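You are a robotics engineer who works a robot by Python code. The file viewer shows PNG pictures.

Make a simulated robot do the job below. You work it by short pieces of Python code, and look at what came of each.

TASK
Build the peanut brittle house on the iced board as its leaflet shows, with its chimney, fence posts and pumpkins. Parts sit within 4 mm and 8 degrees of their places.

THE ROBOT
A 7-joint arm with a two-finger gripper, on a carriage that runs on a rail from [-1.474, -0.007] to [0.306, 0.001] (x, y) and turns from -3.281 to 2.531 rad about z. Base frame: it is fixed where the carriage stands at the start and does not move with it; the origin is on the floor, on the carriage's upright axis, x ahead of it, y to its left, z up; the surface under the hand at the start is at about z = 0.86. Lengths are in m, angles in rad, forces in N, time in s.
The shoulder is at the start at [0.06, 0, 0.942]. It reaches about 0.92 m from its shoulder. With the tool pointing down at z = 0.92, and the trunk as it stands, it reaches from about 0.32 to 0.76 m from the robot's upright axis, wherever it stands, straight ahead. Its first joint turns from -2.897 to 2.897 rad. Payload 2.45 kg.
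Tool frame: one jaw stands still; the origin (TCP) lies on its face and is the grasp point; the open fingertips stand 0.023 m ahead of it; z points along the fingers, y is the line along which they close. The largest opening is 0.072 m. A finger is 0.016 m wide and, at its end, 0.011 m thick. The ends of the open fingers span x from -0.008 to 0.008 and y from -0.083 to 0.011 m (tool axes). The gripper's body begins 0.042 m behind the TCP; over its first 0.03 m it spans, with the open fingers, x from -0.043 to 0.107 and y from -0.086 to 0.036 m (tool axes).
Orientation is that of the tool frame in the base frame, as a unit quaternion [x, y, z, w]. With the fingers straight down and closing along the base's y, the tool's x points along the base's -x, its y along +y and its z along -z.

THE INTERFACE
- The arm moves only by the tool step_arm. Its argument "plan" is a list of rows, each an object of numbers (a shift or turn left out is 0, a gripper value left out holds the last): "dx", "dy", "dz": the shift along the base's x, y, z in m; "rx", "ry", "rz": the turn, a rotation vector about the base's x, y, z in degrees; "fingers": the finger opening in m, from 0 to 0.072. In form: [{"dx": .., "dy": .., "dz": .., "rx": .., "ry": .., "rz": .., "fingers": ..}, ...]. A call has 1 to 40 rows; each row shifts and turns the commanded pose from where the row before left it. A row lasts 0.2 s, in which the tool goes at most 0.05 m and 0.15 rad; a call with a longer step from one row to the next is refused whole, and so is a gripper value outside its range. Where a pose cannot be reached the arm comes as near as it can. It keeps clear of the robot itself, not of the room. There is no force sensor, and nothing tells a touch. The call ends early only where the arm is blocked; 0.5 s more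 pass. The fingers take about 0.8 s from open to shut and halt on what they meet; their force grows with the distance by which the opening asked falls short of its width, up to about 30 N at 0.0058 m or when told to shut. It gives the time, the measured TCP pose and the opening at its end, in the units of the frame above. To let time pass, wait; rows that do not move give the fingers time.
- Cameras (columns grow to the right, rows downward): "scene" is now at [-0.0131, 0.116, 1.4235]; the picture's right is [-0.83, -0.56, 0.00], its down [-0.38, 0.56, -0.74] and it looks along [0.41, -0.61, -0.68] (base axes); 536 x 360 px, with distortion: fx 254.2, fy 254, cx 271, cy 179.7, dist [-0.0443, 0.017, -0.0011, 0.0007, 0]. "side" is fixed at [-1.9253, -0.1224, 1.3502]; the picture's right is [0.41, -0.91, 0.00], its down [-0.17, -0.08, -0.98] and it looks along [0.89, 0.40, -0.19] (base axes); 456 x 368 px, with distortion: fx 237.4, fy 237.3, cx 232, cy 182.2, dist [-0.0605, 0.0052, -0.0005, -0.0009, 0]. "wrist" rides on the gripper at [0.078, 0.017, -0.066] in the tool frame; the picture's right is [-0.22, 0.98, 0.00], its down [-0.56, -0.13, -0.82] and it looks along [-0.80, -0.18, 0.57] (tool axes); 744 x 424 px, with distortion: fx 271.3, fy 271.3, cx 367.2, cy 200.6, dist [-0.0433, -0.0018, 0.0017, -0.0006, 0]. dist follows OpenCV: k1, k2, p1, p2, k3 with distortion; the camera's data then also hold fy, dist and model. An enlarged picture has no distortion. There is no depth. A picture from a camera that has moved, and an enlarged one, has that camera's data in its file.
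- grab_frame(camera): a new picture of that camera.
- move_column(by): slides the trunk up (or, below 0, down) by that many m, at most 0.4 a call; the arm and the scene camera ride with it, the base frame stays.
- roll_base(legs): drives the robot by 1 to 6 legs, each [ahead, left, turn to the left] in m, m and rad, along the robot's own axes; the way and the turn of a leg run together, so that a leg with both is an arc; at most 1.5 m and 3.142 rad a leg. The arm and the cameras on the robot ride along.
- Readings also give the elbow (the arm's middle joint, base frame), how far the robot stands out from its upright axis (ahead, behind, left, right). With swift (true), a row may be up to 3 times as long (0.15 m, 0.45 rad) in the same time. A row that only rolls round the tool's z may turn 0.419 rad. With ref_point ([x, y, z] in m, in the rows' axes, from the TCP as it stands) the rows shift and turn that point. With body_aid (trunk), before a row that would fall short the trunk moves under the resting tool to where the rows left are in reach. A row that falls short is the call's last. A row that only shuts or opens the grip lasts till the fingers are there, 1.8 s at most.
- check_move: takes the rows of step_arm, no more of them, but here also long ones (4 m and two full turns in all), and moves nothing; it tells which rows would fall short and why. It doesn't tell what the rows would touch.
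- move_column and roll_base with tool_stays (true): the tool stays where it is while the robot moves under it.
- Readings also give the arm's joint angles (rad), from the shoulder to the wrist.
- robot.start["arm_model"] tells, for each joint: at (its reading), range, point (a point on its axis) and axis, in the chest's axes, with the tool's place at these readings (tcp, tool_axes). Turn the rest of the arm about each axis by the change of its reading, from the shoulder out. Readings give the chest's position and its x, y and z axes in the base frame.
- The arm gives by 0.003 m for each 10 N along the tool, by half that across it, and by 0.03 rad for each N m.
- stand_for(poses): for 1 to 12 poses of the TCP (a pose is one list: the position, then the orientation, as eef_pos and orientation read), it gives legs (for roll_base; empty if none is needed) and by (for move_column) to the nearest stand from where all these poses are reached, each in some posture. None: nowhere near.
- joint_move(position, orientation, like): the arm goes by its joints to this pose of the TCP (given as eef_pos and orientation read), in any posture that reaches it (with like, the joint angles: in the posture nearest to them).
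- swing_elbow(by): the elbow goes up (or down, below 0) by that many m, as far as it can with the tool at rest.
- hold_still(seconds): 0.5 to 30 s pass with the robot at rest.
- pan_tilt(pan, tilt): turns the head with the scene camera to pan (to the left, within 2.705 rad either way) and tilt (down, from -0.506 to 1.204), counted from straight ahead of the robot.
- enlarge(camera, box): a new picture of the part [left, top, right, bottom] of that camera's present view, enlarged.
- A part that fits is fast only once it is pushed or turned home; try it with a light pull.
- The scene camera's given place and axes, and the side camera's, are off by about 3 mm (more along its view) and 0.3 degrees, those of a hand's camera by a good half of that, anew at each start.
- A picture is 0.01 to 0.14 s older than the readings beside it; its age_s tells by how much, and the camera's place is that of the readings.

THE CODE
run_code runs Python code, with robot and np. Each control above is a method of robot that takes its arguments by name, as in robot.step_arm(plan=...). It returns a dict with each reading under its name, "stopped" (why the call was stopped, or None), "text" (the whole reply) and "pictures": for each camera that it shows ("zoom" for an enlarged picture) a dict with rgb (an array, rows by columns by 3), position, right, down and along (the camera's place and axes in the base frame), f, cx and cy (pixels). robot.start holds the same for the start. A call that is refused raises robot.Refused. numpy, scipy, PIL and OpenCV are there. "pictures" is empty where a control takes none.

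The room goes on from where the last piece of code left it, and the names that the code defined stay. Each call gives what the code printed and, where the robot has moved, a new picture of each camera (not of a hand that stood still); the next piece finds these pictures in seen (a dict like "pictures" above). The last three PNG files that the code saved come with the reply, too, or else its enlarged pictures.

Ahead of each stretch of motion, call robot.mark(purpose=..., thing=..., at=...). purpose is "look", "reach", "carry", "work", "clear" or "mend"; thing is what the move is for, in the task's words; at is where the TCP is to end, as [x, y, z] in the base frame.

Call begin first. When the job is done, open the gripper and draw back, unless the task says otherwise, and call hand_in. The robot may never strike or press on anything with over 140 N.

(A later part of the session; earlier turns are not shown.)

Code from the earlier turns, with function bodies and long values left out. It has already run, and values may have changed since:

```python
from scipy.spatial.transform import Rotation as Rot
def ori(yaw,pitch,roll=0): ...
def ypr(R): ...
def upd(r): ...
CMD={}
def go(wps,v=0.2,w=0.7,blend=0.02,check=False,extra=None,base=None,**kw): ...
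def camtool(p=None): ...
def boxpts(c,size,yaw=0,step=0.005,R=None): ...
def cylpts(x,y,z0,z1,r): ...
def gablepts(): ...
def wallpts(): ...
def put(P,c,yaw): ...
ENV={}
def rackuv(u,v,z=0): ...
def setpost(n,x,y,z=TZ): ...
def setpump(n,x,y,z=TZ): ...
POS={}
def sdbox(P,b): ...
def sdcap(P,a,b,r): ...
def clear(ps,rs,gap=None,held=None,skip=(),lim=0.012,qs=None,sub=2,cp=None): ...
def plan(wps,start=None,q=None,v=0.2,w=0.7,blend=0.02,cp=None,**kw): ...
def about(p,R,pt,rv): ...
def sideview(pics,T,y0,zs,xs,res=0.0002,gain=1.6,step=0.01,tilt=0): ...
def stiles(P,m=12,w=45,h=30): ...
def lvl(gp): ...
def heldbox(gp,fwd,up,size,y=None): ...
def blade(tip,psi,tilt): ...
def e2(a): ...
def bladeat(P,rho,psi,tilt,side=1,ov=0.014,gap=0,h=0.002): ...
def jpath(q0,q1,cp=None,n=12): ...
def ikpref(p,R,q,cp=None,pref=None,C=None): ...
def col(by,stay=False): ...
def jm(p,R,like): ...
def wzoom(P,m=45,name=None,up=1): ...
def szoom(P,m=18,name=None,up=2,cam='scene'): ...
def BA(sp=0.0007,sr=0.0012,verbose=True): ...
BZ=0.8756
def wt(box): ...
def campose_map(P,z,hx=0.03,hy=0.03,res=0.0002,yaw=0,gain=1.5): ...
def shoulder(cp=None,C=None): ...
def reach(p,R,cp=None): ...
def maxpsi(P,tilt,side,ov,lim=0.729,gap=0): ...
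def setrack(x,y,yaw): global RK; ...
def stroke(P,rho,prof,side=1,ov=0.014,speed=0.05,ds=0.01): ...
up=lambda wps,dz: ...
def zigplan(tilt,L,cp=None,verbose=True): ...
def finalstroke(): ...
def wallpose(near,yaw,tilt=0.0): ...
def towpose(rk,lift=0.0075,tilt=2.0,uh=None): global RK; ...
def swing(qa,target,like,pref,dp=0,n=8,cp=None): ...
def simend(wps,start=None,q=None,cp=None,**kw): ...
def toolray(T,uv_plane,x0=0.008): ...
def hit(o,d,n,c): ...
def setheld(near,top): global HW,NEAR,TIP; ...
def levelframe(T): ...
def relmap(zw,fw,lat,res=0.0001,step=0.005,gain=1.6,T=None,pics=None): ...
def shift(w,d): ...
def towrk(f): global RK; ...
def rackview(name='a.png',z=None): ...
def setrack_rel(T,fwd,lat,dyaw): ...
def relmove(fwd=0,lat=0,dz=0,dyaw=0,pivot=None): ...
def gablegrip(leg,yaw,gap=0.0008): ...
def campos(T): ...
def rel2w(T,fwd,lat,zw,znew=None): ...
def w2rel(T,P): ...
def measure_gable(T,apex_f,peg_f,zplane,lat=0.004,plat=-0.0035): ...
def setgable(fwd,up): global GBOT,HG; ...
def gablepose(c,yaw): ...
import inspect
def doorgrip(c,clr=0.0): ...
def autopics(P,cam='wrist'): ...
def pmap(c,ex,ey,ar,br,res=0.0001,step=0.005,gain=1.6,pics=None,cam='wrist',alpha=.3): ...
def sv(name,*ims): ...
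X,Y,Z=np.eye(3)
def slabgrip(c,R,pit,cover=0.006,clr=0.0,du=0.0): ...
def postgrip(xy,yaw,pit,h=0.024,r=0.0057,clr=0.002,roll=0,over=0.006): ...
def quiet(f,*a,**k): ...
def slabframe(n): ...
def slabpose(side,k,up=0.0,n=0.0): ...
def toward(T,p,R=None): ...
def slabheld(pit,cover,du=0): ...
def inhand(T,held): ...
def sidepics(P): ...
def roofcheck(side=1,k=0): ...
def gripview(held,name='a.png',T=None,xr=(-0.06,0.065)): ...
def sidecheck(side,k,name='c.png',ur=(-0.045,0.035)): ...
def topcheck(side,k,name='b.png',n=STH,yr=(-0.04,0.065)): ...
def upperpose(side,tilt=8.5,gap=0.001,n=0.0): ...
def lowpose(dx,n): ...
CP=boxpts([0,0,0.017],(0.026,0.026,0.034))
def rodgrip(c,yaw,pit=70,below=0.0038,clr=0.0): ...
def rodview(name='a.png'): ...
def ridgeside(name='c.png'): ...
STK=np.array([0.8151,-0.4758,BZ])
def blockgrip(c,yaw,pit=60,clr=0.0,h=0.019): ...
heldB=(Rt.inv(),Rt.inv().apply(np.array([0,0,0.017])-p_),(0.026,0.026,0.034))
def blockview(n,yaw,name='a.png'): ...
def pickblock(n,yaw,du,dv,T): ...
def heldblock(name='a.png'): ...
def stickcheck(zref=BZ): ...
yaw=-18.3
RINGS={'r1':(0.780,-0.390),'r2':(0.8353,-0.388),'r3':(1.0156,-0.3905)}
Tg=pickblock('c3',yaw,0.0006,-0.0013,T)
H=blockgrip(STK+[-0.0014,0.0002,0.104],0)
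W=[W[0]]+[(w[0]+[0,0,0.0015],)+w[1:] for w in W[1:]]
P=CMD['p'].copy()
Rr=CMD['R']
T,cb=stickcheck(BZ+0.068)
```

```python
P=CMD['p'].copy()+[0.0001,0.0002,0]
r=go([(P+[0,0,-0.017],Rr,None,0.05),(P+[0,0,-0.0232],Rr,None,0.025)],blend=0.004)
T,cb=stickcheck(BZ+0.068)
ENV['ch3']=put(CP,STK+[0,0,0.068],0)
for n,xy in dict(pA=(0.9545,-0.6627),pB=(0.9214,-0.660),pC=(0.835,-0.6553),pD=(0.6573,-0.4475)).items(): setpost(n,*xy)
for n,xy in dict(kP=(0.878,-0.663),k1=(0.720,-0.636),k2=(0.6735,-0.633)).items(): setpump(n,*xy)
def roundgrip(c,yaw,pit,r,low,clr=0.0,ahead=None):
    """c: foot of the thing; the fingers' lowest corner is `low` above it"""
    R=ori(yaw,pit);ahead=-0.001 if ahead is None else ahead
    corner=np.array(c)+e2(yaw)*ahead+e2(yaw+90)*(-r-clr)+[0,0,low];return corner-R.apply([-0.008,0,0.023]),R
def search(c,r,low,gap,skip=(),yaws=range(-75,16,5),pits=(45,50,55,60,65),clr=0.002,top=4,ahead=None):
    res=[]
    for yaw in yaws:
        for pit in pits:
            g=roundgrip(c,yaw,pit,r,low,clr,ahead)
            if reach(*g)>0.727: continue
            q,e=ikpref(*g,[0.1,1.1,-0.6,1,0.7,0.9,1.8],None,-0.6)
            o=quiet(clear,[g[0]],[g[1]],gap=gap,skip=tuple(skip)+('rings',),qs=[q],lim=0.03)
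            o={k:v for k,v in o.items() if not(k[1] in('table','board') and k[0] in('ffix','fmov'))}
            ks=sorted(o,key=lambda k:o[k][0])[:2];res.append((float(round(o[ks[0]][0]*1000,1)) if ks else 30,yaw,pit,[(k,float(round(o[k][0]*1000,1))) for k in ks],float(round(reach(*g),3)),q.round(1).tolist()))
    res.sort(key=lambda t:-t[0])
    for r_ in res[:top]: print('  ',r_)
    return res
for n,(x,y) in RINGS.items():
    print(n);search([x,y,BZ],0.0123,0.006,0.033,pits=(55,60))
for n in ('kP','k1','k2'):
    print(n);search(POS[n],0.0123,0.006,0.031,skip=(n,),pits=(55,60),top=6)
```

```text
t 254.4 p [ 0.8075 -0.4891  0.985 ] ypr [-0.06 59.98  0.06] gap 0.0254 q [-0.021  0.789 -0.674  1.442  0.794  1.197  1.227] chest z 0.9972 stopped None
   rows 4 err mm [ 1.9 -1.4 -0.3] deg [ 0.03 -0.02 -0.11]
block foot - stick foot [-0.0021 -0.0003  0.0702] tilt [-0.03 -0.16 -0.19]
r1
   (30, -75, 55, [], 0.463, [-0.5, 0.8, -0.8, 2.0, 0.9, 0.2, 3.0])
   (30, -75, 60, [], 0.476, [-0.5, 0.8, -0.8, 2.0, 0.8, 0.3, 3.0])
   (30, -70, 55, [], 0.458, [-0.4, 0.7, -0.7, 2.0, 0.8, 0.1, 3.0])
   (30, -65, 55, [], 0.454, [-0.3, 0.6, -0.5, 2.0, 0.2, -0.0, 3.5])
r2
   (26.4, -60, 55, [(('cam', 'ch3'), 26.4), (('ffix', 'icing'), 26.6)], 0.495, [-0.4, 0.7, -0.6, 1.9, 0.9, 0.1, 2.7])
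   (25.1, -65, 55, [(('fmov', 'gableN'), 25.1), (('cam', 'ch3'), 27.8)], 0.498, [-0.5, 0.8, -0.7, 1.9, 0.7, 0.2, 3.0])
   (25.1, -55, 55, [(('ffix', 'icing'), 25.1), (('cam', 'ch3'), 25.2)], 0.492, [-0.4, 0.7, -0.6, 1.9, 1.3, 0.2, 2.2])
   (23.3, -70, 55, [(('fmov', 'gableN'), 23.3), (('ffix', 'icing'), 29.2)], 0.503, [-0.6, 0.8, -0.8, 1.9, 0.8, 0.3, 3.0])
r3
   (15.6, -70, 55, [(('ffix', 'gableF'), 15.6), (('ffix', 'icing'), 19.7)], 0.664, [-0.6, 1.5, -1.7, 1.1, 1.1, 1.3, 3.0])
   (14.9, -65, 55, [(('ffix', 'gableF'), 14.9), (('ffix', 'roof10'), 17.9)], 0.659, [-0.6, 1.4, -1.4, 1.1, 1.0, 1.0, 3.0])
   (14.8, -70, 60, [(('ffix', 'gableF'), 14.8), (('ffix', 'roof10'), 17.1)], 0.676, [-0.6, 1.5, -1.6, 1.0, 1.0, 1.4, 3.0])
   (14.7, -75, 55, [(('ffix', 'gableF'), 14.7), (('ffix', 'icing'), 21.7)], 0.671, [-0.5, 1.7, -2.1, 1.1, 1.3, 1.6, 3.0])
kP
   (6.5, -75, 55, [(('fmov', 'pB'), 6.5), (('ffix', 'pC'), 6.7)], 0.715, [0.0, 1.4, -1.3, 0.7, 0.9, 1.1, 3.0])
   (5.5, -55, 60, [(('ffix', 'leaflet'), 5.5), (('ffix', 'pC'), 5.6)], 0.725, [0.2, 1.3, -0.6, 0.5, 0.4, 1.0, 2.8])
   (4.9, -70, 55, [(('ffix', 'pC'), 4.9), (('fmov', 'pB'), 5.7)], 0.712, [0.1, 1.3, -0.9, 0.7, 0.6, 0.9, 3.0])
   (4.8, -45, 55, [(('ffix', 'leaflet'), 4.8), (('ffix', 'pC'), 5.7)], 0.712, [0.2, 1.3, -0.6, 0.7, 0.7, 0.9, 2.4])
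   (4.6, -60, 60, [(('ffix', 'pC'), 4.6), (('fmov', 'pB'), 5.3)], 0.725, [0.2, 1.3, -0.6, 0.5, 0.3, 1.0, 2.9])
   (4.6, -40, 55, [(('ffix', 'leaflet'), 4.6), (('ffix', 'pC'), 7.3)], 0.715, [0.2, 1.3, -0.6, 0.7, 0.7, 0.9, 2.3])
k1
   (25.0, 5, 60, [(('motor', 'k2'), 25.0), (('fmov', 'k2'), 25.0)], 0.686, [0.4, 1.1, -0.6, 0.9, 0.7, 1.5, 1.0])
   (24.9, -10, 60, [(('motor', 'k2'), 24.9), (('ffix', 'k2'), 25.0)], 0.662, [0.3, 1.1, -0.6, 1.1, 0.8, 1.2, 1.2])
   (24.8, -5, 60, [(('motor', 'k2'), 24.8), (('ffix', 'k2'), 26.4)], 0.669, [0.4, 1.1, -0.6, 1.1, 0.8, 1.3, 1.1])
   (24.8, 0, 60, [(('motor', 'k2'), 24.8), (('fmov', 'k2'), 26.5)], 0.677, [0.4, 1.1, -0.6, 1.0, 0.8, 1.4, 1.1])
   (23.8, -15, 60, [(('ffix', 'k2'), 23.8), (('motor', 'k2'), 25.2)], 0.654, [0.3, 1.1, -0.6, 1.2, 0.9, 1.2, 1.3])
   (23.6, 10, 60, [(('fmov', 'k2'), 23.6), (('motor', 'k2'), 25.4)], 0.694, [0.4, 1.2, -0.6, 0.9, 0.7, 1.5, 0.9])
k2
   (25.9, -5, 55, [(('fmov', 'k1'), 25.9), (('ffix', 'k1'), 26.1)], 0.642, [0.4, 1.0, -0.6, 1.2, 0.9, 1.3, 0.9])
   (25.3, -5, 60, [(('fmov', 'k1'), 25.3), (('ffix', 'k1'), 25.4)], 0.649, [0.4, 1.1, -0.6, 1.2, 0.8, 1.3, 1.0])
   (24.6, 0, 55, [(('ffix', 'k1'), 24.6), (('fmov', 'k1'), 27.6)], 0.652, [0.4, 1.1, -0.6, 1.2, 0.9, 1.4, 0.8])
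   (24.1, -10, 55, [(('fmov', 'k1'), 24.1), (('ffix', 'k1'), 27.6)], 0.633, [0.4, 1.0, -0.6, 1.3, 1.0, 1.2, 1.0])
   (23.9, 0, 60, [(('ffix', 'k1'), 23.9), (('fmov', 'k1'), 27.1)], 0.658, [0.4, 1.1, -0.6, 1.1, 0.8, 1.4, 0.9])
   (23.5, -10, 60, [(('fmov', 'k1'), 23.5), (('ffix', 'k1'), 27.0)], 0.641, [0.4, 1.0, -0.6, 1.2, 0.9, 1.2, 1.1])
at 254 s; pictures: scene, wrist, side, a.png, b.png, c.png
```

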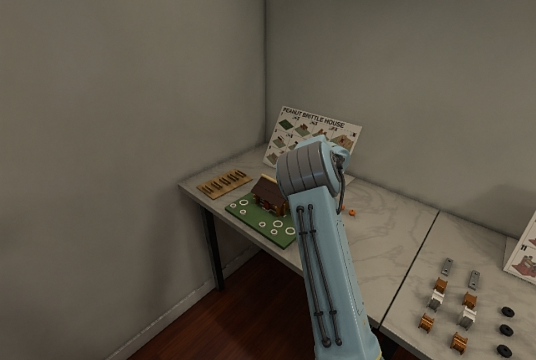

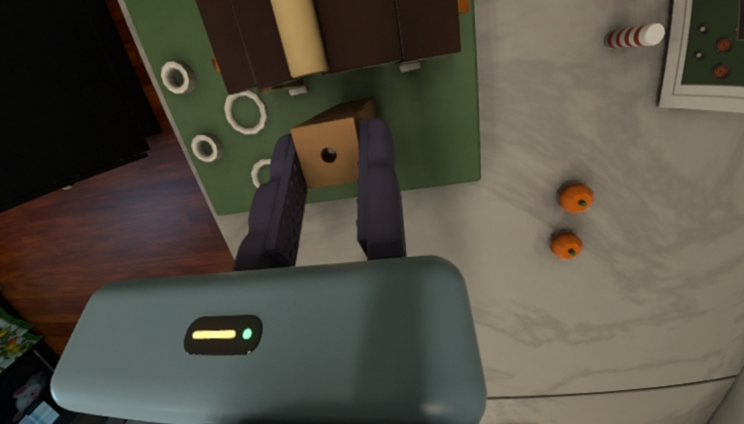

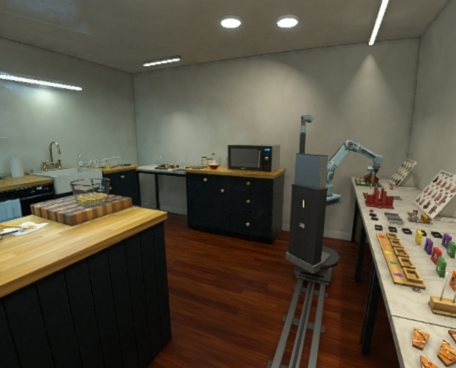

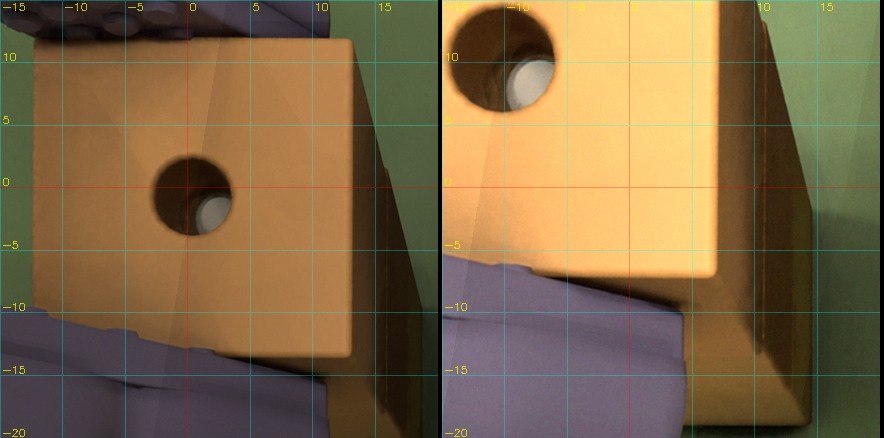

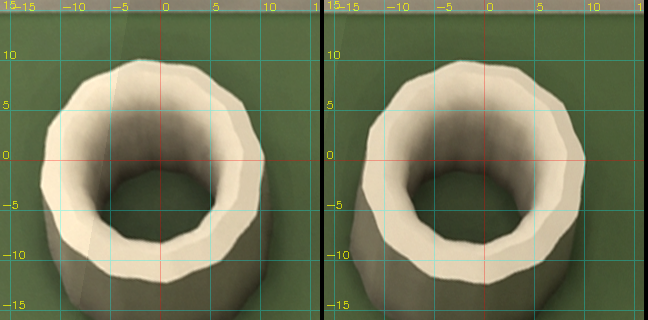

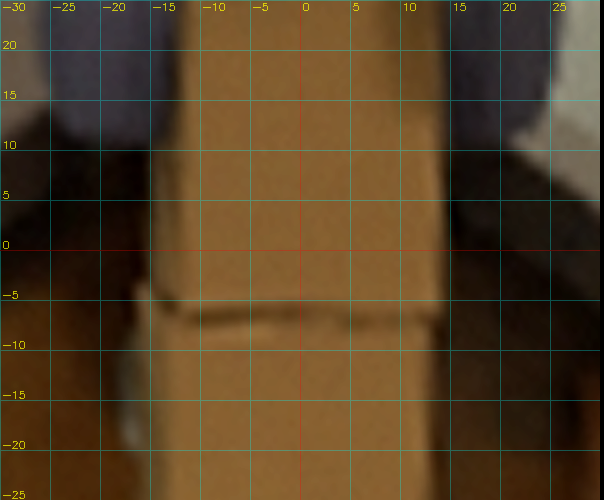

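```python
for n,(x,y) in RINGS.items():
    print(n);res=search([x,y,BZ],0.0123,0.006,0.033,pits=(58,),yaws=range(-55,1,5),top=12)
print('kP');res=search(POS['kP'],0.0123,0.006,0.031,skip=('kP',),pits=(56,58),yaws=range(-60,-30,5),top=12)
```

```text
r1
   (30, -55, 58, [], 0.458, [-0.3, 0.7, -0.6, 2.0, 1.5, 0.2, 1.9])
   (29.2, -50, 58, [(('cam', 'ch3'), 29.2)], 0.457, [-0.3, 0.7, -0.6, 2.0, 1.6, 0.3, 1.7])
   (27.7, -45, 58, [(('cam', 'ch3'), 27.7)], 0.458, [-0.3, 0.7, -0.6, 2.0, 1.6, 0.3, 1.6])
   (25.9, -40, 58, [(('cam', 'ch3'), 25.9)], 0.459, [-0.2, 0.7, -0.6, 2.0, 1.6, 0.4, 1.5])
   (23.8, -35, 58, [(('cam', 'ch3'), 23.8)], 0.461, [-0.2, 0.7, -0.6, 2.0, 1.5, 0.5, 1.4])
   (22.8, 0, 58, [(('cam', 'ch3'), 22.8)], 0.498, [-0.1, 0.7, -0.6, 1.9, 1.2, 0.9, 0.9])
   (21.6, -30, 58, [(('cam', 'ch3'), 21.6)], 0.464, [-0.2, 0.7, -0.6, 2.0, 1.5, 0.5, 1.3])
   (21.5, -5, 58, [(('cam', 'ch3'), 21.5)], 0.49, [-0.1, 0.7, -0.6, 1.9, 1.2, 0.9, 1.0])
   (20.4, -10, 58, [(('cam', 'ch3'), 20.4)], 0.484, [-0.1, 0.7, -0.6, 1.9, 1.3, 0.8, 1.0])
   (20.1, -25, 58, [(('cam', 'ch3'), 20.1)], 0.467, [-0.2, 0.7, -0.6, 2.0, 1.5, 0.6, 1.2])
   (19.6, -15, 58, [(('cam', 'ch3'), 19.6)], 0.478, [-0.1, 0.7, -0.6, 2.0, 1.3, 0.7, 1.1])
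   (19.4, -20, 58, [(('cam', 'ch3'), 19.4)], 0.472, [-0.2, 0.7, -0.6, 2.0, 1.4, 0.7, 1.2])
r2
   (20.5, -55, 58, [(('cam', 'ch3'), 20.5), (('ffix', 'icing'), 24.4)], 0.501, [-0.4, 0.7, -0.6, 1.9, 1.0, 0.2, 2.5])
   (19.7, -50, 58, [(('cam', 'ch3'), 19.7), (('ffix', 'icing'), 22.6)], 0.5, [-0.3, 0.7, -0.6, 1.9, 1.2, 0.3, 2.2])
   (19.1, -45, 58, [(('cam', 'ch3'), 19.1), (('ffix', 'icing'), 20.6)], 0.499, [-0.3, 0.7, -0.6, 1.9, 1.3, 0.3, 2.0])
   (18.4, -40, 58, [(('ffix', 'icing'), 18.4), (('cam', 'ch3'), 18.7)], 0.499, [-0.3, 0.7, -0.6, 1.9, 1.3, 0.4, 1.8])
   (16.5, -35, 58, [(('ffix', 'icing'), 16.5), (('cam', 'ch3'), 19.1)], 0.501, [-0.3, 0.7, -0.6, 1.9, 1.4, 0.4, 1.7])
   (14.9, -30, 58, [(('ffix', 'icing'), 14.9), (('ffix', 'wallF'), 18.6)], 0.503, [-0.3, 0.7, -0.6, 1.9, 1.4, 0.5, 1.6])
   (13.9, -25, 58, [(('ffix', 'icing'), 13.9), (('ffix', 'wallF'), 16.9)], 0.506, [-0.2, 0.7, -0.6, 1.8, 1.3, 0.6, 1.5])
   (13.7, -5, 58, [(('ffix', 'icing'), 13.7), (('ffix', 'wallF'), 15.5)], 0.527, [-0.2, 0.8, -0.6, 1.8, 1.2, 0.9, 1.1])
   (13.6, -10, 58, [(('ffix', 'icing'), 13.6), (('ffix', 'wallF'), 14.8)], 0.521, [-0.2, 0.8, -0.6, 1.8, 1.2, 0.8, 1.2])
   (13.5, 0, 58, [(('ffix', 'gableN'), 13.5), (('ffix', 'icing'), 13.8)], 0.534, [-0.2, 0.8, -0.6, 1.7, 1.1, 0.9, 1.1])
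   (13.4, -20, 58, [(('ffix', 'icing'), 13.4), (('ffix', 'wallF'), 15.6)], 0.51, [-0.2, 0.7, -0.6, 1.8, 1.3, 0.6, 1.4])
   (13.4, -15, 58, [(('ffix', 'icing'), 13.4), (('ffix', 'wallF'), 14.9)], 0.515, [-0.2, 0.8, -0.6, 1.8, 1.3, 0.7, 1.3])
r3
   (11.9, -55, 58, [(('ffix', 'gableF'), 11.9), (('ffix', 'roof10'), 12.0)], 0.658, [-0.5, 1.1, -0.9, 1.1, 0.6, 0.8, 3.0])
   (9.9, -50, 58, [(('ffix', 'roof10'), 9.9), (('ffix', 'gableF'), 11.1)], 0.655, [-0.4, 1.1, -0.7, 1.2, 0.5, 0.7, 3.0])
   (7.9, -45, 58, [(('ffix', 'roof10'), 7.9), (('ffix', 'gableF'), 10.0)], 0.653, [-0.3, 1.0, -0.6, 1.2, 0.4, 0.6, 2.9])
   (5.8, -40, 58, [(('ffix', 'roof10'), 5.8), (('ffix', 'gableF'), 8.7)], 0.652, [-0.3, 1.0, -0.6, 1.2, 0.5, 0.6, 2.8])
   (4.1, -35, 58, [(('ffix', 'roof10'), 4.1), (('body', 'roof10'), 5.5)], 0.652, [-0.3, 1.0, -0.6, 1.2, 0.6, 0.7, 2.6])
   (1.6, -30, 58, [(('motor', 'roof10'), 1.6), (('body', 'roof10'), 1.6)], 0.652, [-0.3, 1.0, -0.6, 1.2, 0.7, 0.7, 2.4])
   (-2.2, -25, 58, [(('motor', 'roof10'), -2.2), (('body', 'roof10'), 0.2)], 0.654, [-0.3, 1.0, -0.6, 1.2, 0.8, 0.7, 2.3])
   (-5.6, -20, 58, [(('motor', 'roof10'), -5.6), (('body', 'roof10'), -2.0)], 0.657, [-0.3, 1.0, -0.6, 1.1, 0.8, 0.8, 2.1])
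   (-8.7, -15, 58, [(('motor', 'roof10'), -8.7), (('body', 'roof10'), -4.2)], 0.66, [-0.3, 1.1, -0.6, 1.1, 0.8, 0.8, 2.0])
   (-9.6, -10, 58, [(('motor', 'roof10'), -9.6), (('body', 'roof10'), -5.4)], 0.664, [-0.2, 1.1, -0.6, 1.1, 0.9, 0.9, 1.9])
   (-11.2, -5, 58, [(('motor', 'roof10'), -11.2), (('body', 'roof10'), -6.6)], 0.669, [-0.2, 1.1, -0.6, 1.1, 0.9, 1.0, 1.8])
   (-14.3, 0, 58, [(('motor', 'roof10'), -14.3), (('body', 'roof10'), -8.0)], 0.675, [-0.2, 1.1, -0.6, 1.0, 0.9, 1.0, 1.7])
kP
   (4.8, -50, 58, [(('ffix', 'leaflet'), 4.8), (('ffix', 'pC'), 6.1)], 0.72, [0.2, 1.3, -0.6, 0.6, 0.5, 0.9, 2.6])
   (4.6, -50, 56, [(('ffix', 'pC'), 4.6), (('ffix', 'leaflet'), 5.3)], 0.713, [0.2, 1.3, -0.6, 0.7, 0.6, 0.9, 2.6])
   (4.6, -45, 56, [(('ffix', 'leaflet'), 4.6), (('ffix', 'pC'), 6.4)], 0.715, [0.2, 1.3, -0.6, 0.7, 0.6, 0.9, 2.4])
   (4.5, -40, 56, [(('ffix', 'leaflet'), 4.5), (('ffix', 'pC'), 8.0)], 0.718, [0.2, 1.3, -0.6, 0.6, 0.7, 0.9, 2.3])
   (4.3, -45, 58, [(('ffix', 'leaflet'), 4.3), (('ffix', 'pC'), 7.9)], 0.722, [0.2, 1.3, -0.6, 0.6, 0.5, 1.0, 2.5])
   (4.3, -40, 58, [(('ffix', 'leaflet'), 4.3), (('ffix', 'pC'), 9.6)], 0.725, [0.3, 1.3, -0.6, 0.5, 0.6, 1.0, 2.4])
   (4.2, -55, 58, [(('ffix', 'pC'), 4.2), (('ffix', 'leaflet'), 6.0)], 0.719, [0.2, 1.3, -0.6, 0.6, 0.4, 0.9, 2.7])
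   (4.1, -35, 56, [(('ffix', 'leaflet'), 4.1), (('ffix', 'pC'), 9.4)], 0.722, [0.3, 1.3, -0.6, 0.6, 0.7, 1.0, 2.2])
   (3.8, -60, 58, [(('ffix', 'pC'), 3.8), (('fmov', 'pB'), 5.4)], 0.719, [0.2, 1.3, -0.6, 0.6, 0.4, 0.9, 2.9])
   (2.9, -55, 56, [(('ffix', 'pC'), 2.9), (('ffix', 'leaflet'), 6.5)], 0.712, [0.2, 1.3, -0.6, 0.7, 0.5, 0.8, 2.7])
   (2.5, -60, 56, [(('ffix', 'pC'), 2.5), (('fmov', 'pB'), 5.4)], 0.712, [0.2, 1.3, -0.6, 0.7, 0.4, 0.8, 2.9])
at 254 s; pictures: none, as the robot has not moved
```

```python
res=search([*RINGS['r3'],BZ],0.0123,0.006,0.033,pits=(45,50,54),yaws=range(-55,-34,5),top=12)
pit=52;yaw=-12
G=roundgrip(POS['k1'],yaw,pit,0.0123,0.006,clr=0.004);hov=(G[0]+[0,0,0.028],G[1])
P=CMD['p'].copy()
W=[(P+[-0.003,-0.003,0.002],CMD['R'],None,0.03),(P+[-0.04,-0.005,0.008],CMD['R'],None,0.1),(hov[0]+[0.005,0.015,0.025],hov[1],None),hov+(None,0.1)]
e,qe=plan(W,blend=0.008,gap=0.038,lim=0.025,v=0.2)
e,qe=plan([G+(None,0.05)],start=e,q=qe,gap=0.036,blend=0.005,lim=0.025)
D=roundgrip([*RINGS['r3'],BZ],-45,pit,0.0123,0.006)
p_,Rt=roundgrip(np.zeros(3),0,pit,0.0123,0.006);heldK=(Rt.inv(),Rt.inv().apply(np.array([0,0,0.012])-p_),(0.022,0.022,0.024))
W2=[(G[0]+[0,0.003,0.04],G[1],None,0.12),(np.array([0.70,-0.47,0.96]),ori(-15,pit),None),(np.array([0.77,-0.36,0.96]),ori(-22,pit),None),(D[0]+[-0.06,0.035,0.05],ori(-40,pit),None),(D[0]+[-0.003,0.004,0.022],D[1],None,0.12),(D[0]+[0,0,0.01],D[1],None,0.05)]
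e,qe=plan(W2,start=e,q=qe,gap=0.024,held=heldK,skip=('k1',),lim=0.025,blend=0.015)
print(simend(W2,start=G,q=simend([G+(None,)],start=hov,q=simend(W,blend=0.008)[-1])[-1],blend=0.015).round(2))
```

```text
(14.6, -55, 45, [(('ffix', 'gableF'), 14.6), (('ffix', 'wallF'), 17.7)], 0.623, [-0.6, 1.1, -0.9, 1.3, 0.8, 0.4, 3.0])
   (13.1, -55, 50, [(('ffix', 'gableF'), 13.1), (('ffix', 'roof10'), 16.4)], 0.636, [-0.5, 1.1, -0.9, 1.3, 0.8, 0.5, 3.0])
   (12.7, -50, 45, [(('ffix', 'gableF'), 12.7), (('ffix', 'roof10'), 16.5)], 0.619, [-0.5, 1.0, -0.7, 1.4, 0.7, 0.2, 3.0])
   (12.3, -55, 54, [(('ffix', 'gableF'), 12.3), (('ffix', 'roof10'), 14.4)], 0.647, [-0.5, 1.1, -0.9, 1.2, 0.7, 0.7, 3.0])
   (11.5, -50, 50, [(('ffix', 'gableF'), 11.5), (('ffix', 'roof10'), 14.4)], 0.632, [-0.4, 1.0, -0.7, 1.3, 0.6, 0.4, 3.0])
   (11.1, -50, 54, [(('ffix', 'gableF'), 11.1), (('ffix', 'roof10'), 12.3)], 0.643, [-0.4, 1.1, -0.7, 1.2, 0.6, 0.5, 3.0])
   (10.7, -45, 45, [(('ffix', 'gableF'), 10.7), (('body', 'roof10'), 14.5)], 0.615, [-0.4, 1.0, -0.6, 1.4, 0.9, 0.2, 2.7])
   (10.0, -45, 50, [(('ffix', 'gableF'), 10.0), (('ffix', 'roof10'), 12.3)], 0.629, [-0.4, 1.0, -0.6, 1.3, 0.6, 0.4, 2.9])
   (10.0, -45, 54, [(('ffix', 'gableF'), 10.0), (('ffix', 'roof10'), 10.2)], 0.641, [-0.4, 1.0, -0.6, 1.2, 0.5, 0.5, 2.9])
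   (8.8, -40, 45, [(('ffix', 'gableF'), 8.8), (('body', 'roof10'), 9.8)], 0.613, [-0.4, 1.0, -0.6, 1.4, 1.2, 0.3, 2.3])
   (8.7, -40, 50, [(('ffix', 'gableF'), 8.7), (('body', 'roof10'), 9.6)], 0.627, [-0.4, 1.0, -0.6, 1.3, 0.8, 0.4, 2.6])
   (8.0, -40, 54, [(('ffix', 'roof10'), 8.0), (('ffix', 'gableF'), 8.7)], 0.639, [-0.4, 1.0, -0.6, 1.2, 0.7, 0.5, 2.7])
10 rows
   clearances mm: {'ffix/ch3': (np.float64(-1.1), 0), 'fmov/ch3': (np.float64(9.1), 2), 'ffix/stick': (np.float64(9.4), 0), 'ffix/k1': (np.float64(17.0), 10), 'ffix/ch2': (np.float64(17.8), 0), 'fmov/stick': (np.float64(20.6), 2), 'fmov/k1': (np.float64(20.6), 10), 'ffix/roof-11': (np.float64(21.4), 0), 'ffix/ridgeP': (np.float64(21.7), 0), 'fmov/ch2': (np.float64(22.1), 0), 'fmov/roof11': (np.float64(24.5), 0)} | ik err 0.0 min q4 1.2 q6 1.2 q end [ 0.35  1.03 -0.61  1.2   1.01  1.23  1.09]
4 rows
   clearances mm: {'ffix/table': (np.float64(4.3), 4), 'fmov/table': (np.float64(4.3), 4), 'ffix/k1': (np.float64(4.6), 4), 'fmov/k1': (np.float64(8.0), 3), 'motor/k2': (np.float64(21.1), 4), 'ffix/k2': (np.float64(21.2), 4), 'body/k2': (np.float64(23.9), 4)} | ik err 0.0 min q4 1.2 q6 1.2 q end [ 0.36  1.06 -0.59  1.21  1.05  1.2   1.06]
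21 rows
   clearances mm: {'held/table': (np.float64(-1.7), 0), 'ffix/table': (np.float64(4.3), 0), 'fmov/table': (np.float64(4.3), 0), 'held/rings': (np.float64(5.9), 21), 'ffix/roof10': (np.float64(6.4), 19), 'ffix/gableF': (np.float64(7.4), 17), 'held/board': (np.float64(10.0), 21), 'fmov/rings': (np.float64(12.0), 21), 'ffix/rings': (np.float64(12.0), 21), 'fmov/board': (np.float64(16.0), 21), 'ffix/board': (np.float64(16.0), 21), 'held/roof10': (np.float64(16.2), 18), 'ffix/wallF': (np.float64(18.7), 21), 'motor/k2': (np.float64(21.1), 0), 'body/roof10': (np.float64(21.2), 21), 'motor/roof10': (np.float64(21.2), 21), 'ffix/k2': (np.float64(21.2), 0), 'held/gableF': (np.float64(21.3), 17), 'ffix/icing': (np.float64(21.9), 21), 'held/k2': (np.float64(23.1), 1), 'fmov/k2': (np.float64(23.3), 0), 'body/k2': (np.float64(23.9), 0)} | ik err 0.0 min q4 1.21 q6 0.44 q end [-0.52  1.13 -0.97  1.26  1.01  0.66  2.57]
[[ 0.36  1.06 -0.59  1.21  1.05  1.2   1.06]
 [ 0.36  1.06 -0.59  1.21  1.05  1.2   1.06]
 [ 0.35  1.03 -0.6   1.22  1.02  1.22  1.08]
 [ 0.33  0.98 -0.61  1.27  1.01  1.22  1.08]
 [ 0.28  0.9  -0.61  1.42  1.04  1.16  1.04]
 [ 0.22  0.82 -0.62  1.57  1.09  1.1   1.  ]
 [ 0.15  0.74 -0.63  1.72  1.14  1.03  0.97]
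 [ 0.08  0.66 -0.63  1.85  1.19  0.97  0.95]
 [ 0.    0.6  -0.64  1.95  1.26  0.89  0.96]
 [-0.1   0.57 -0.65  2.01  1.36  0.79  1.01]
 [-0.2   0.54 -0.66  2.06  1.45  0.7   1.06]
 [-0.29  0.54 -0.66  2.07  1.53  0.61  1.14]
 [-0.36  0.58 -0.66  2.    1.54  0.52  1.31]
 [-0.41  0.64 -0.67  1.89  1.46  0.45  1.57]
 [-0.48  0.72 -0.72  1.78  1.32  0.44  1.88]
 [-0.55  0.83 -0.81  1.65  1.17  0.49  2.16]
 [-0.57  0.92 -0.89  1.53  1.09  0.55  2.33]
 [-0.56  1.   -0.92  1.43  1.05  0.6   2.43]
 [-0.55  1.07 -0.96  1.34  1.02  0.64  2.52]
 [-0.53  1.11 -0.97  1.28  1.    0.67  2.57]
 [-0.53  1.13 -0.97  1.26  1.01  0.66  2.57]
 [-0.52  1.13 -0.97  1.26  1.01  0.66  2.57]]
at 254 s; pictures: none, as the robot has not moved
```

```python
robot.mark(purpose='clear',thing='chimney block',at=[float(x) for x in W[1][0]])
upd(robot.step_arm(plan=[{'fingers':0.036}]))
robot.mark(purpose='reach',thing='pumpkin',at=[float(x) for x in G[0]])
r=go(W,blend=0.008,v=0.2)
T=camtool();print(T[0]-hov[0],ypr(T[1]))
def roundview(c,yaw,z,name='a.png',m=0.022):
    sv(name,pmap(np.array(c)+[0,0,z],e2(yaw),e2(yaw+90),(-m,m),(-m,m),res=0.00007,gain=1.3));print('cam rel',Rot.from_euler('z',-yaw,degrees=True).apply(campos(camtool())-c-[0,0,z]).round(4))
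roundview(POS['k1'],yaw,0.0105)
szoom(np.array([[0.88,-0.476,0.92]]),32,'b.png')
sp=sidepics(POS['k2'][None]+[0,0,0.01]);sv('c.png',pmap(POS['k2'],-Y,Z,(-0.025,0.025),(-0.01,0.035),gain=1.6,pics=sp,res=0.0001))
```

```text
t 257.6 p [ 0.7082 -0.6524  0.9126] ypr [-11.95  51.98   0.32] gap 0.0358 q [ 0.367  1.03  -0.59   1.187  0.993  1.223  1.108] chest z 0.9972 stopped None
   rows 10 err mm [ 0.3 -2.3 -1.4] deg [ 0.19 -0.06 -0.2 ]
[-0.0018 -0.001  -0.0022] [-11.7811  52.2406   0.5045]
cam rel [ 0.0092 -0.0377  0.1454]
at 258 s; pictures: scene, wrist, side, a.png, b.png, c.png
```

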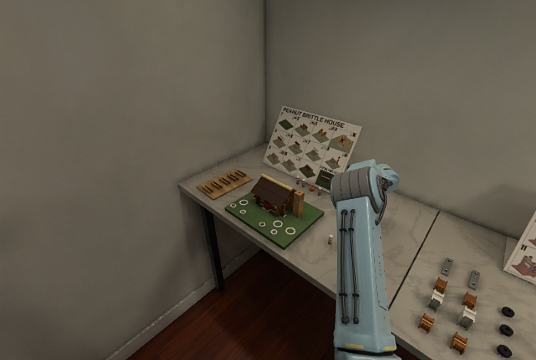

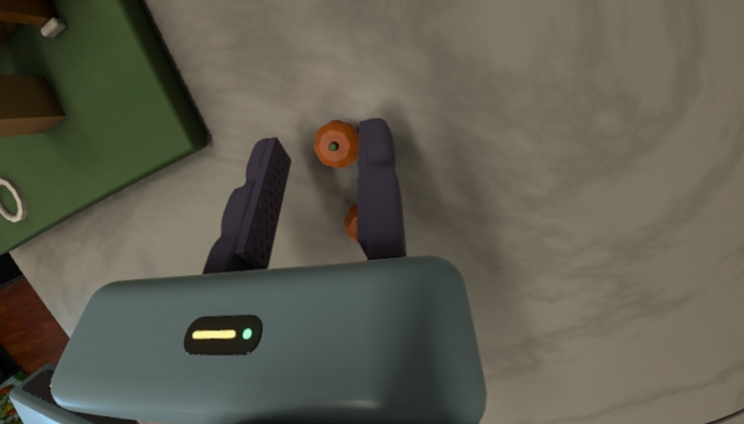

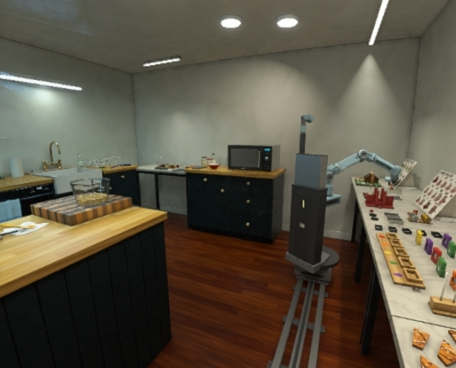

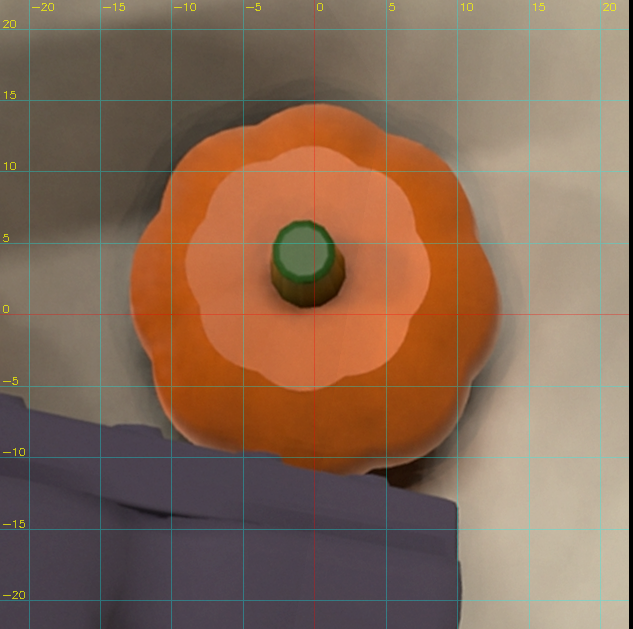

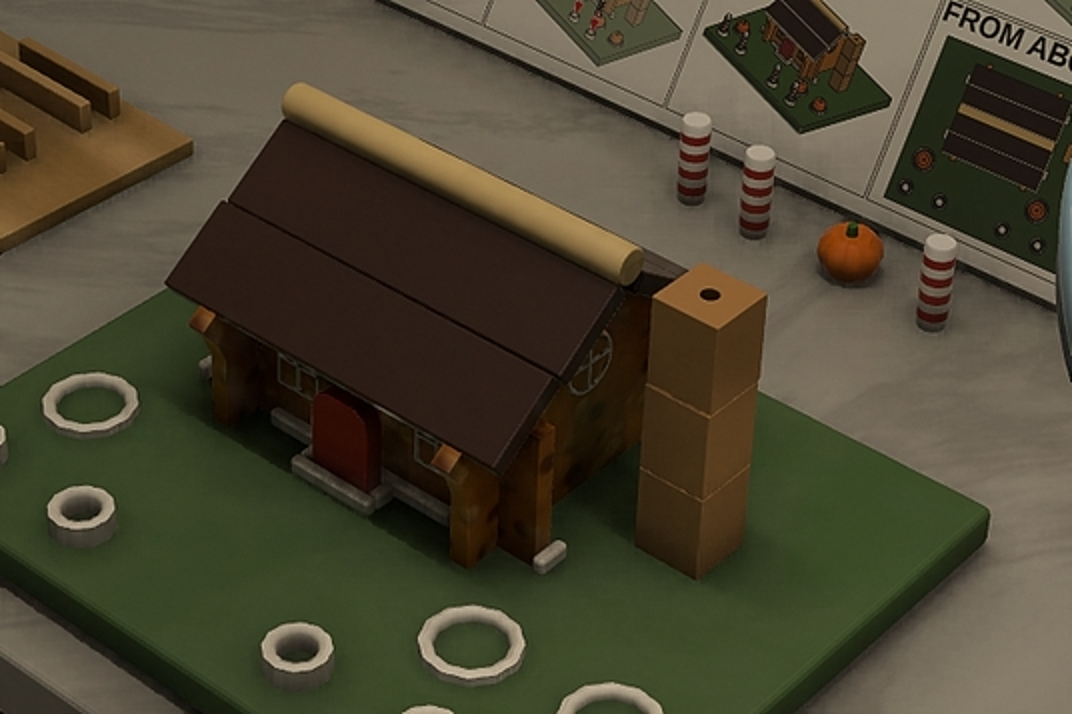

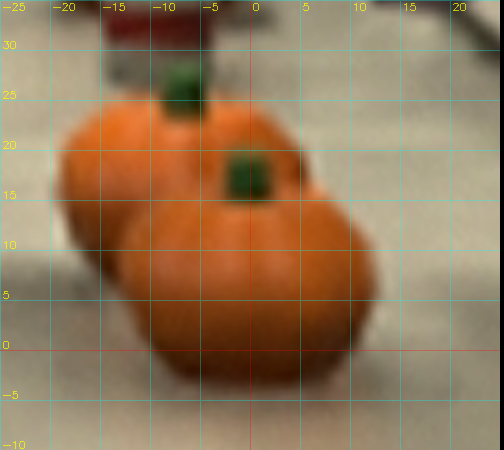

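```python
def pickround(n,yaw,pit,r,low,du,dv,T,ask,clr=0.001,ahead=None,wide=0.0015):
    c=POS[n]+e2(yaw)*du+e2(yaw+90)*dv
    G=roundgrip(c,yaw,pit,r,low,clr,ahead);P,Rr=toward(T,G[0])
    go([(P+[0,0,0.014]-e2(yaw+90)*wide,Rr,None,0.07),(P,Rr,None,0.05)],blend=0.005,extra=[{'fingers':ask}])
    Tg=camtool();print('at grip',(Tg[0]-G[0]).round(4),ypr(Tg[1]).round(2));return Tg
def heldfoot(T,pit,r,low,ahead=None):
    p_,Rt=roundgrip(np.zeros(3),0,pit,r,low,0,ahead);Rh=T[1]*Rt.inv();return T[0]-Rh.apply(p_),Rh
def heldround(pit,r,low,z,ahead=None,m=0.02,T=None,pics=None):
    T=camtool() if T is None else T;c,Rh=heldfoot(T,pit,r,low,ahead)
    return pmap(c+Rh.apply([0,0,z]),Rh.apply(X),Rh.apply(Y),(-m,m),(-m,m),res=0.00008,gain=1.3,pics=pics)
KR=0.0127;KL=0.0056
Tg=pickround('k1',yaw,pit,KR,KL,0,0.0016,T,0.022);ENV.pop('k1')
sv('a.png',heldround(pit,KR,KL,0.0095))
```

```text
t 259.2 p [ 0.7111 -0.6462  0.8865] ypr [-11.71  51.99   0.43] gap 0.024 q [ 0.36   1.052 -0.567  1.222  1.042  1.175  1.073] chest z 0.9972 stopped None
   rows 5 err mm [ 0.5 -1.2 -1.3] deg [ 0.26 -0.06 -0.05]
at grip [ 0.0016  0.0007 -0.    ] [-11.98  52.23   0.31]
at 259 s; pictures: scene, wrist, side, a.png
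```

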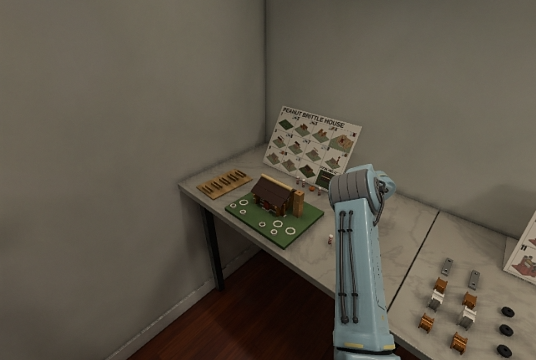

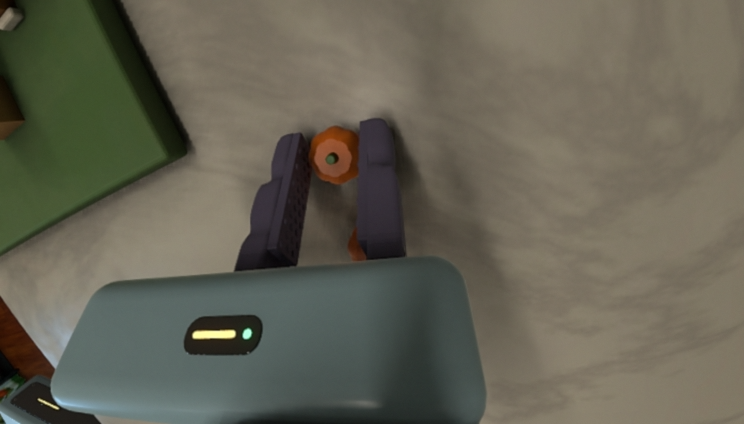

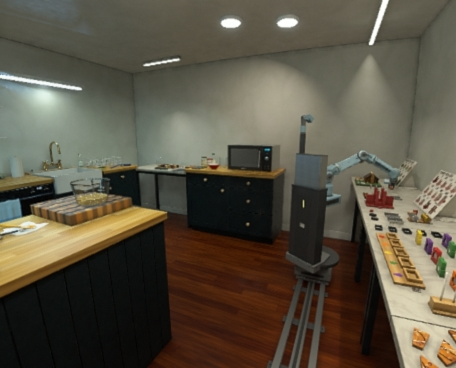

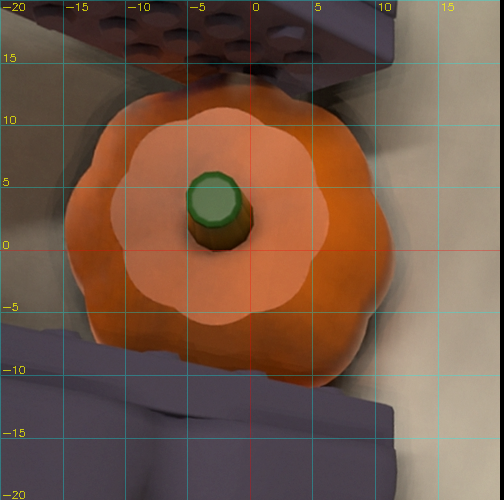

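```python
D=roundgrip([*RINGS['r3'],BZ]+e2(-45)*0.0018,-45,pit,KR,KL)
robot.mark(purpose='carry',thing='pumpkin',at=[float(x) for x in D[0]])
r=go([(CMD['p']+[0,0,0.01],CMD['R'],None,0.05)],blend=0.004)
sv('a.png',heldround(pit,KR,KL,0.0095))
P=CMD['p'].copy()
W2=[(P+[0,0.004,0.035],CMD['R'],None,0.12),(np.array([0.705,-0.47,0.965]),ori(-15,pit),None),(np.array([0.775,-0.355,0.96]),ori(-22,pit),None),(D[0]+[-0.05,0.045,0.04],ori(-41,pit),None),(D[0]+[-0.002,0.006,0.022],D[1],None,0.12),(D[0]+[0,0,0.01],D[1],None,0.05)]
e,qe=plan(W2,gap=0.024,held=heldK,lim=0.025,blend=0.012)
```

```text
t 260.1 p [ 0.711  -0.6468  0.8971] ypr [-11.95  51.98   0.32] gap 0.024 q [ 0.358  1.038 -0.574  1.215  1.023  1.189  1.089] chest z 0.9972 stopped None
   rows 2 err mm [ 0.4 -1.8 -0.7] deg [ 0.19 -0.06 -0.2 ]
20 rows
   clearances mm: {'held/rings': (np.float64(5.5), 20), 'ffix/roof10': (np.float64(6.3), 19), 'held/board': (np.float64(9.6), 20), 'held/table': (np.float64(10.1), 0), 'ffix/gableF': (np.float64(11.6), 20), 'fmov/rings': (np.float64(11.9), 20), 'ffix/rings': (np.float64(11.9), 20), 'ffix/board': (np.float64(15.7), 20), 'fmov/board': (np.float64(15.7), 20), 'ffix/table': (np.float64(16.1), 0), 'fmov/table': (np.float64(16.1), 0), 'ffix/wallF': (np.float64(18.1), 20), 'body/roof10': (np.float64(19.8), 20), 'motor/roof10': (np.float64(19.8), 20), 'held/roof10': (np.float64(20.1), 17), 'ffix/icing': (np.float64(20.5), 20), 'held/k2': (np.float64(24.8), 1)} | ik err 0.0 min q4 1.23 q6 0.39 q end [-0.51  1.12 -0.95  1.25  0.99  0.65  2.59]
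at 260 s; pictures: scene, wrist, side, a.png
```

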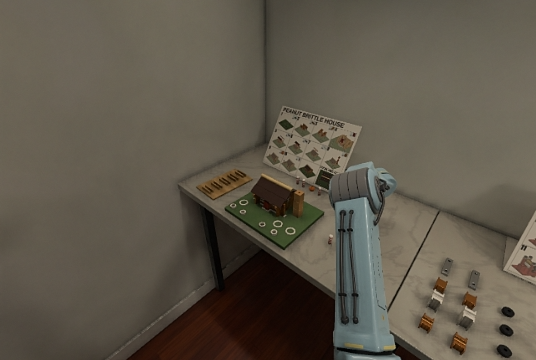

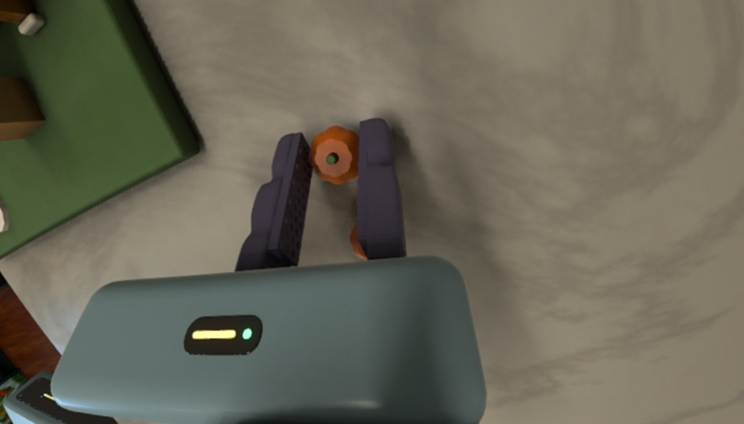

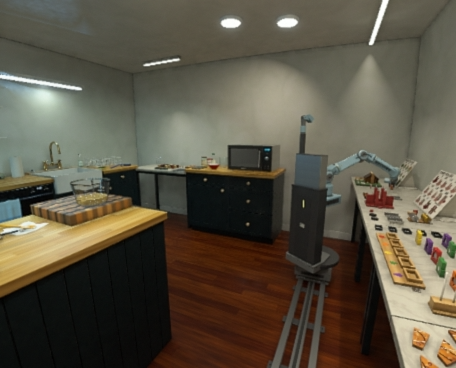

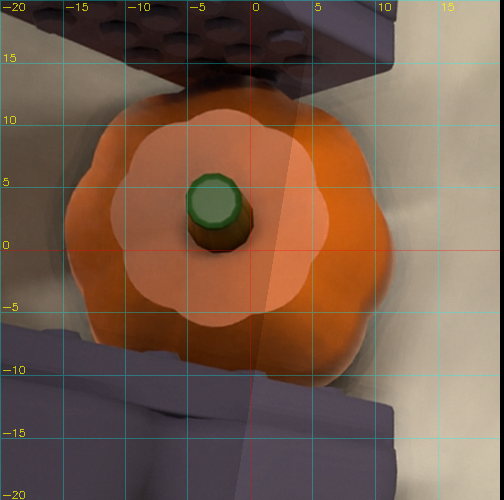

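```python
W2=[(P+[0,0.004,0.035],CMD['R'],None,0.12),(np.array([0.705,-0.47,0.965]),ori(-15,pit),None),(np.array([0.775,-0.35,0.955]),ori(-22,pit),None),(D[0]+[-0.04,0.045,0.026],ori(-43,pit),None),(D[0]+[-0.002,0.012,0.017],D[1],None,0.1),(D[0]+[0.001,0.002,0.009],D[1],None,0.05)]
e,qe=plan(W2,gap=0.024,held=heldK,lim=0.02,blend=0.01)
r=go(W2,blend=0.01)
def ringcheck(ring,pit,r,low,ztop,zheld,ahead=None,m=0.022):
    T=camtool();c,Rh=heldfoot(T,pit,r,low,ahead);yaw=ypr(T[1])[0];rc=np.array([ring[0],ring[1],BZ])
    Rz=Rot.from_euler('z',-yaw,degrees=True);print('foot - ring (ahead,left,up) mm',(Rz.apply(c-rc)*1000).round(1),'cam',(Rz.apply(campos(T)-rc)*1000).round(0),'tilt',Rh.as_rotvec(degrees=True)[:2].round(2))
    wp=autopics(np.array([rc+[a,b,z] for a in(-.028,.028) for b in(-.028,.028) for z in (0,0.05)]))
    sv('a.png',pmap([ring[0],ring[1],ztop],e2(yaw),e2(yaw+90),(-m,m),(-m,m),res=0.00008,gain=1.3,pics=wp),heldround(pit,r,low,zheld,ahead,T=T,pics=wp))
    return T
T=ringcheck(RINGS['r3'],pit,KR,KL,0.8795,0.0095)
```

```text
20 rows
   clearances mm: {'held/rings': (np.float64(4.5), 20), 'ffix/roof10': (np.float64(8.6), 20), 'held/board': (np.float64(8.6), 20), 'held/table': (np.float64(10.1), 0), 'fmov/rings': (np.float64(10.8), 20), 'ffix/rings': (np.float64(10.8), 20), 'ffix/gableF': (np.float64(13.8), 20), 'ffix/board': (np.float64(14.6), 20), 'fmov/board': (np.float64(14.6), 20), 'ffix/table': (np.float64(16.1), 0), 'fmov/table': (np.float64(16.1), 0)} | ik err 0.0 min q4 1.23 q6 0.35 q end [-0.52  1.12 -0.94  1.25  0.98  0.65  2.6 ]
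t 264.4 p [ 1.0025 -0.3924  0.913 ] ypr [-44.79  52.16   0.21] gap 0.024 q [-0.518  1.138 -0.97   1.244  1.004  0.67   2.585] chest z 0.9985 stopped None
   rows 20 err mm [-0.1  0.1 -0.2] deg [0.2  0.03 0.05]
foot - ring (ahead,left,up) mm [1.7 3.  8.1] cam [ 12. -29. 138.] tilt [0.2  0.16]
at 264 s; pictures: scene, wrist, side, a.png
```

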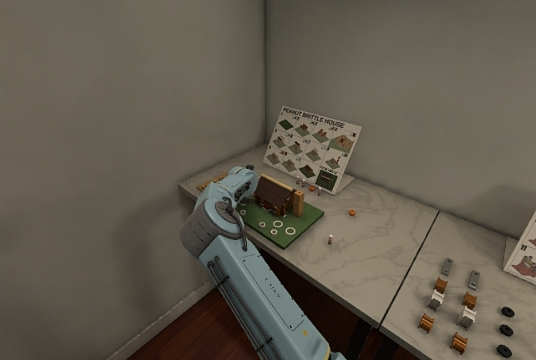

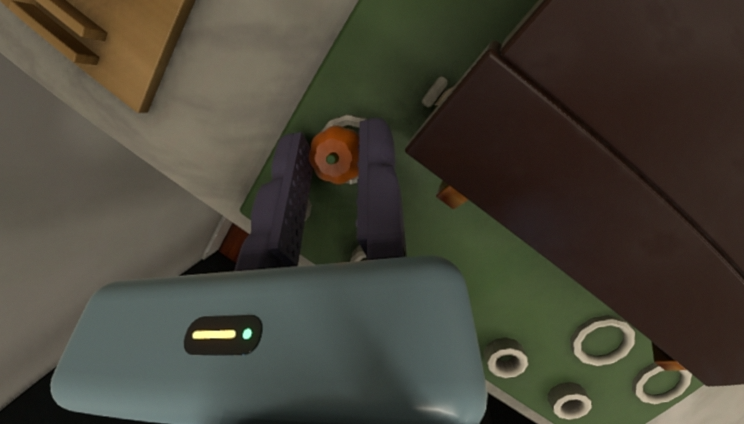

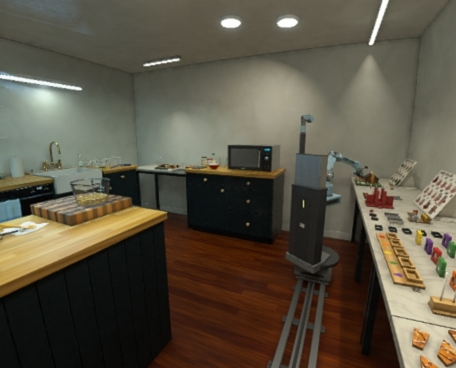

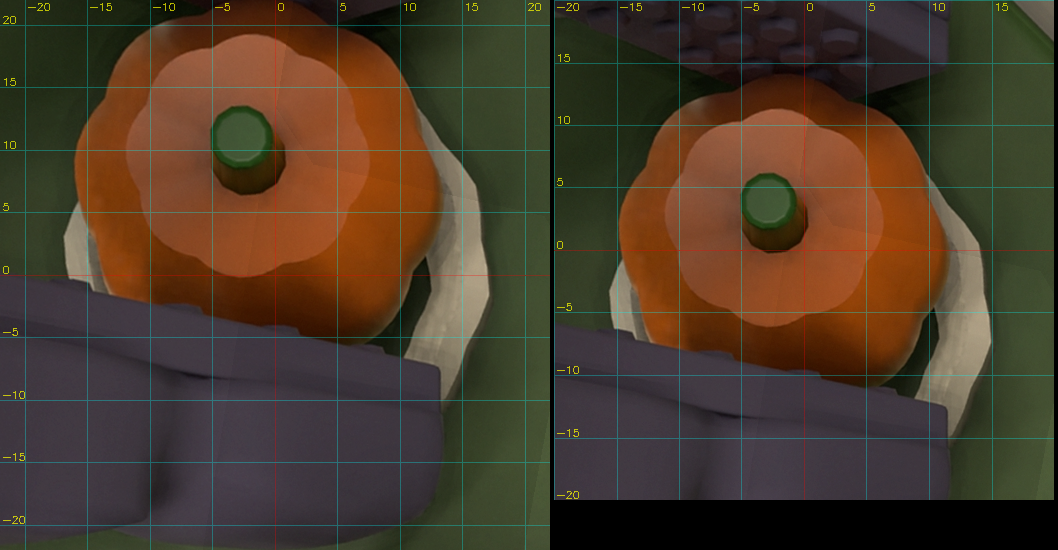

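```python
def hmove(a,l,dz):
    y=ypr(CMD['R'])[0];return CMD['p']+e2(y)*a+e2(y+90)*l+[0,0,dz]
Rr=CMD['R']
r=go([(hmove(0.0002,-0.002,-0.003),Rr,None,0.025),(hmove(0.0002,-0.002,-0.0085),Rr,None,0.025)],blend=0.003)
T=ringcheck(RINGS['r3'],pit,KR,KL,0.8795,0.0095)
```

```text
t 265.2 p [ 1.0006 -0.3957  0.9055] ypr [-44.83  52.01   0.05] gap 0.024 q [-0.51   1.143 -0.956  1.248  1.023  0.651  2.571] chest z 0.9986 stopped None
   rows 3 err mm [-0.8 -1.7  0.8] deg [ 0.03 -0.02  0.13]
foot - ring (ahead,left,up) mm [ 2.5 -0.4  0.5] cam [ 13. -33. 130.] tilt [0.14 0.04]
at 265 s; pictures: scene, wrist, side, a.png
```

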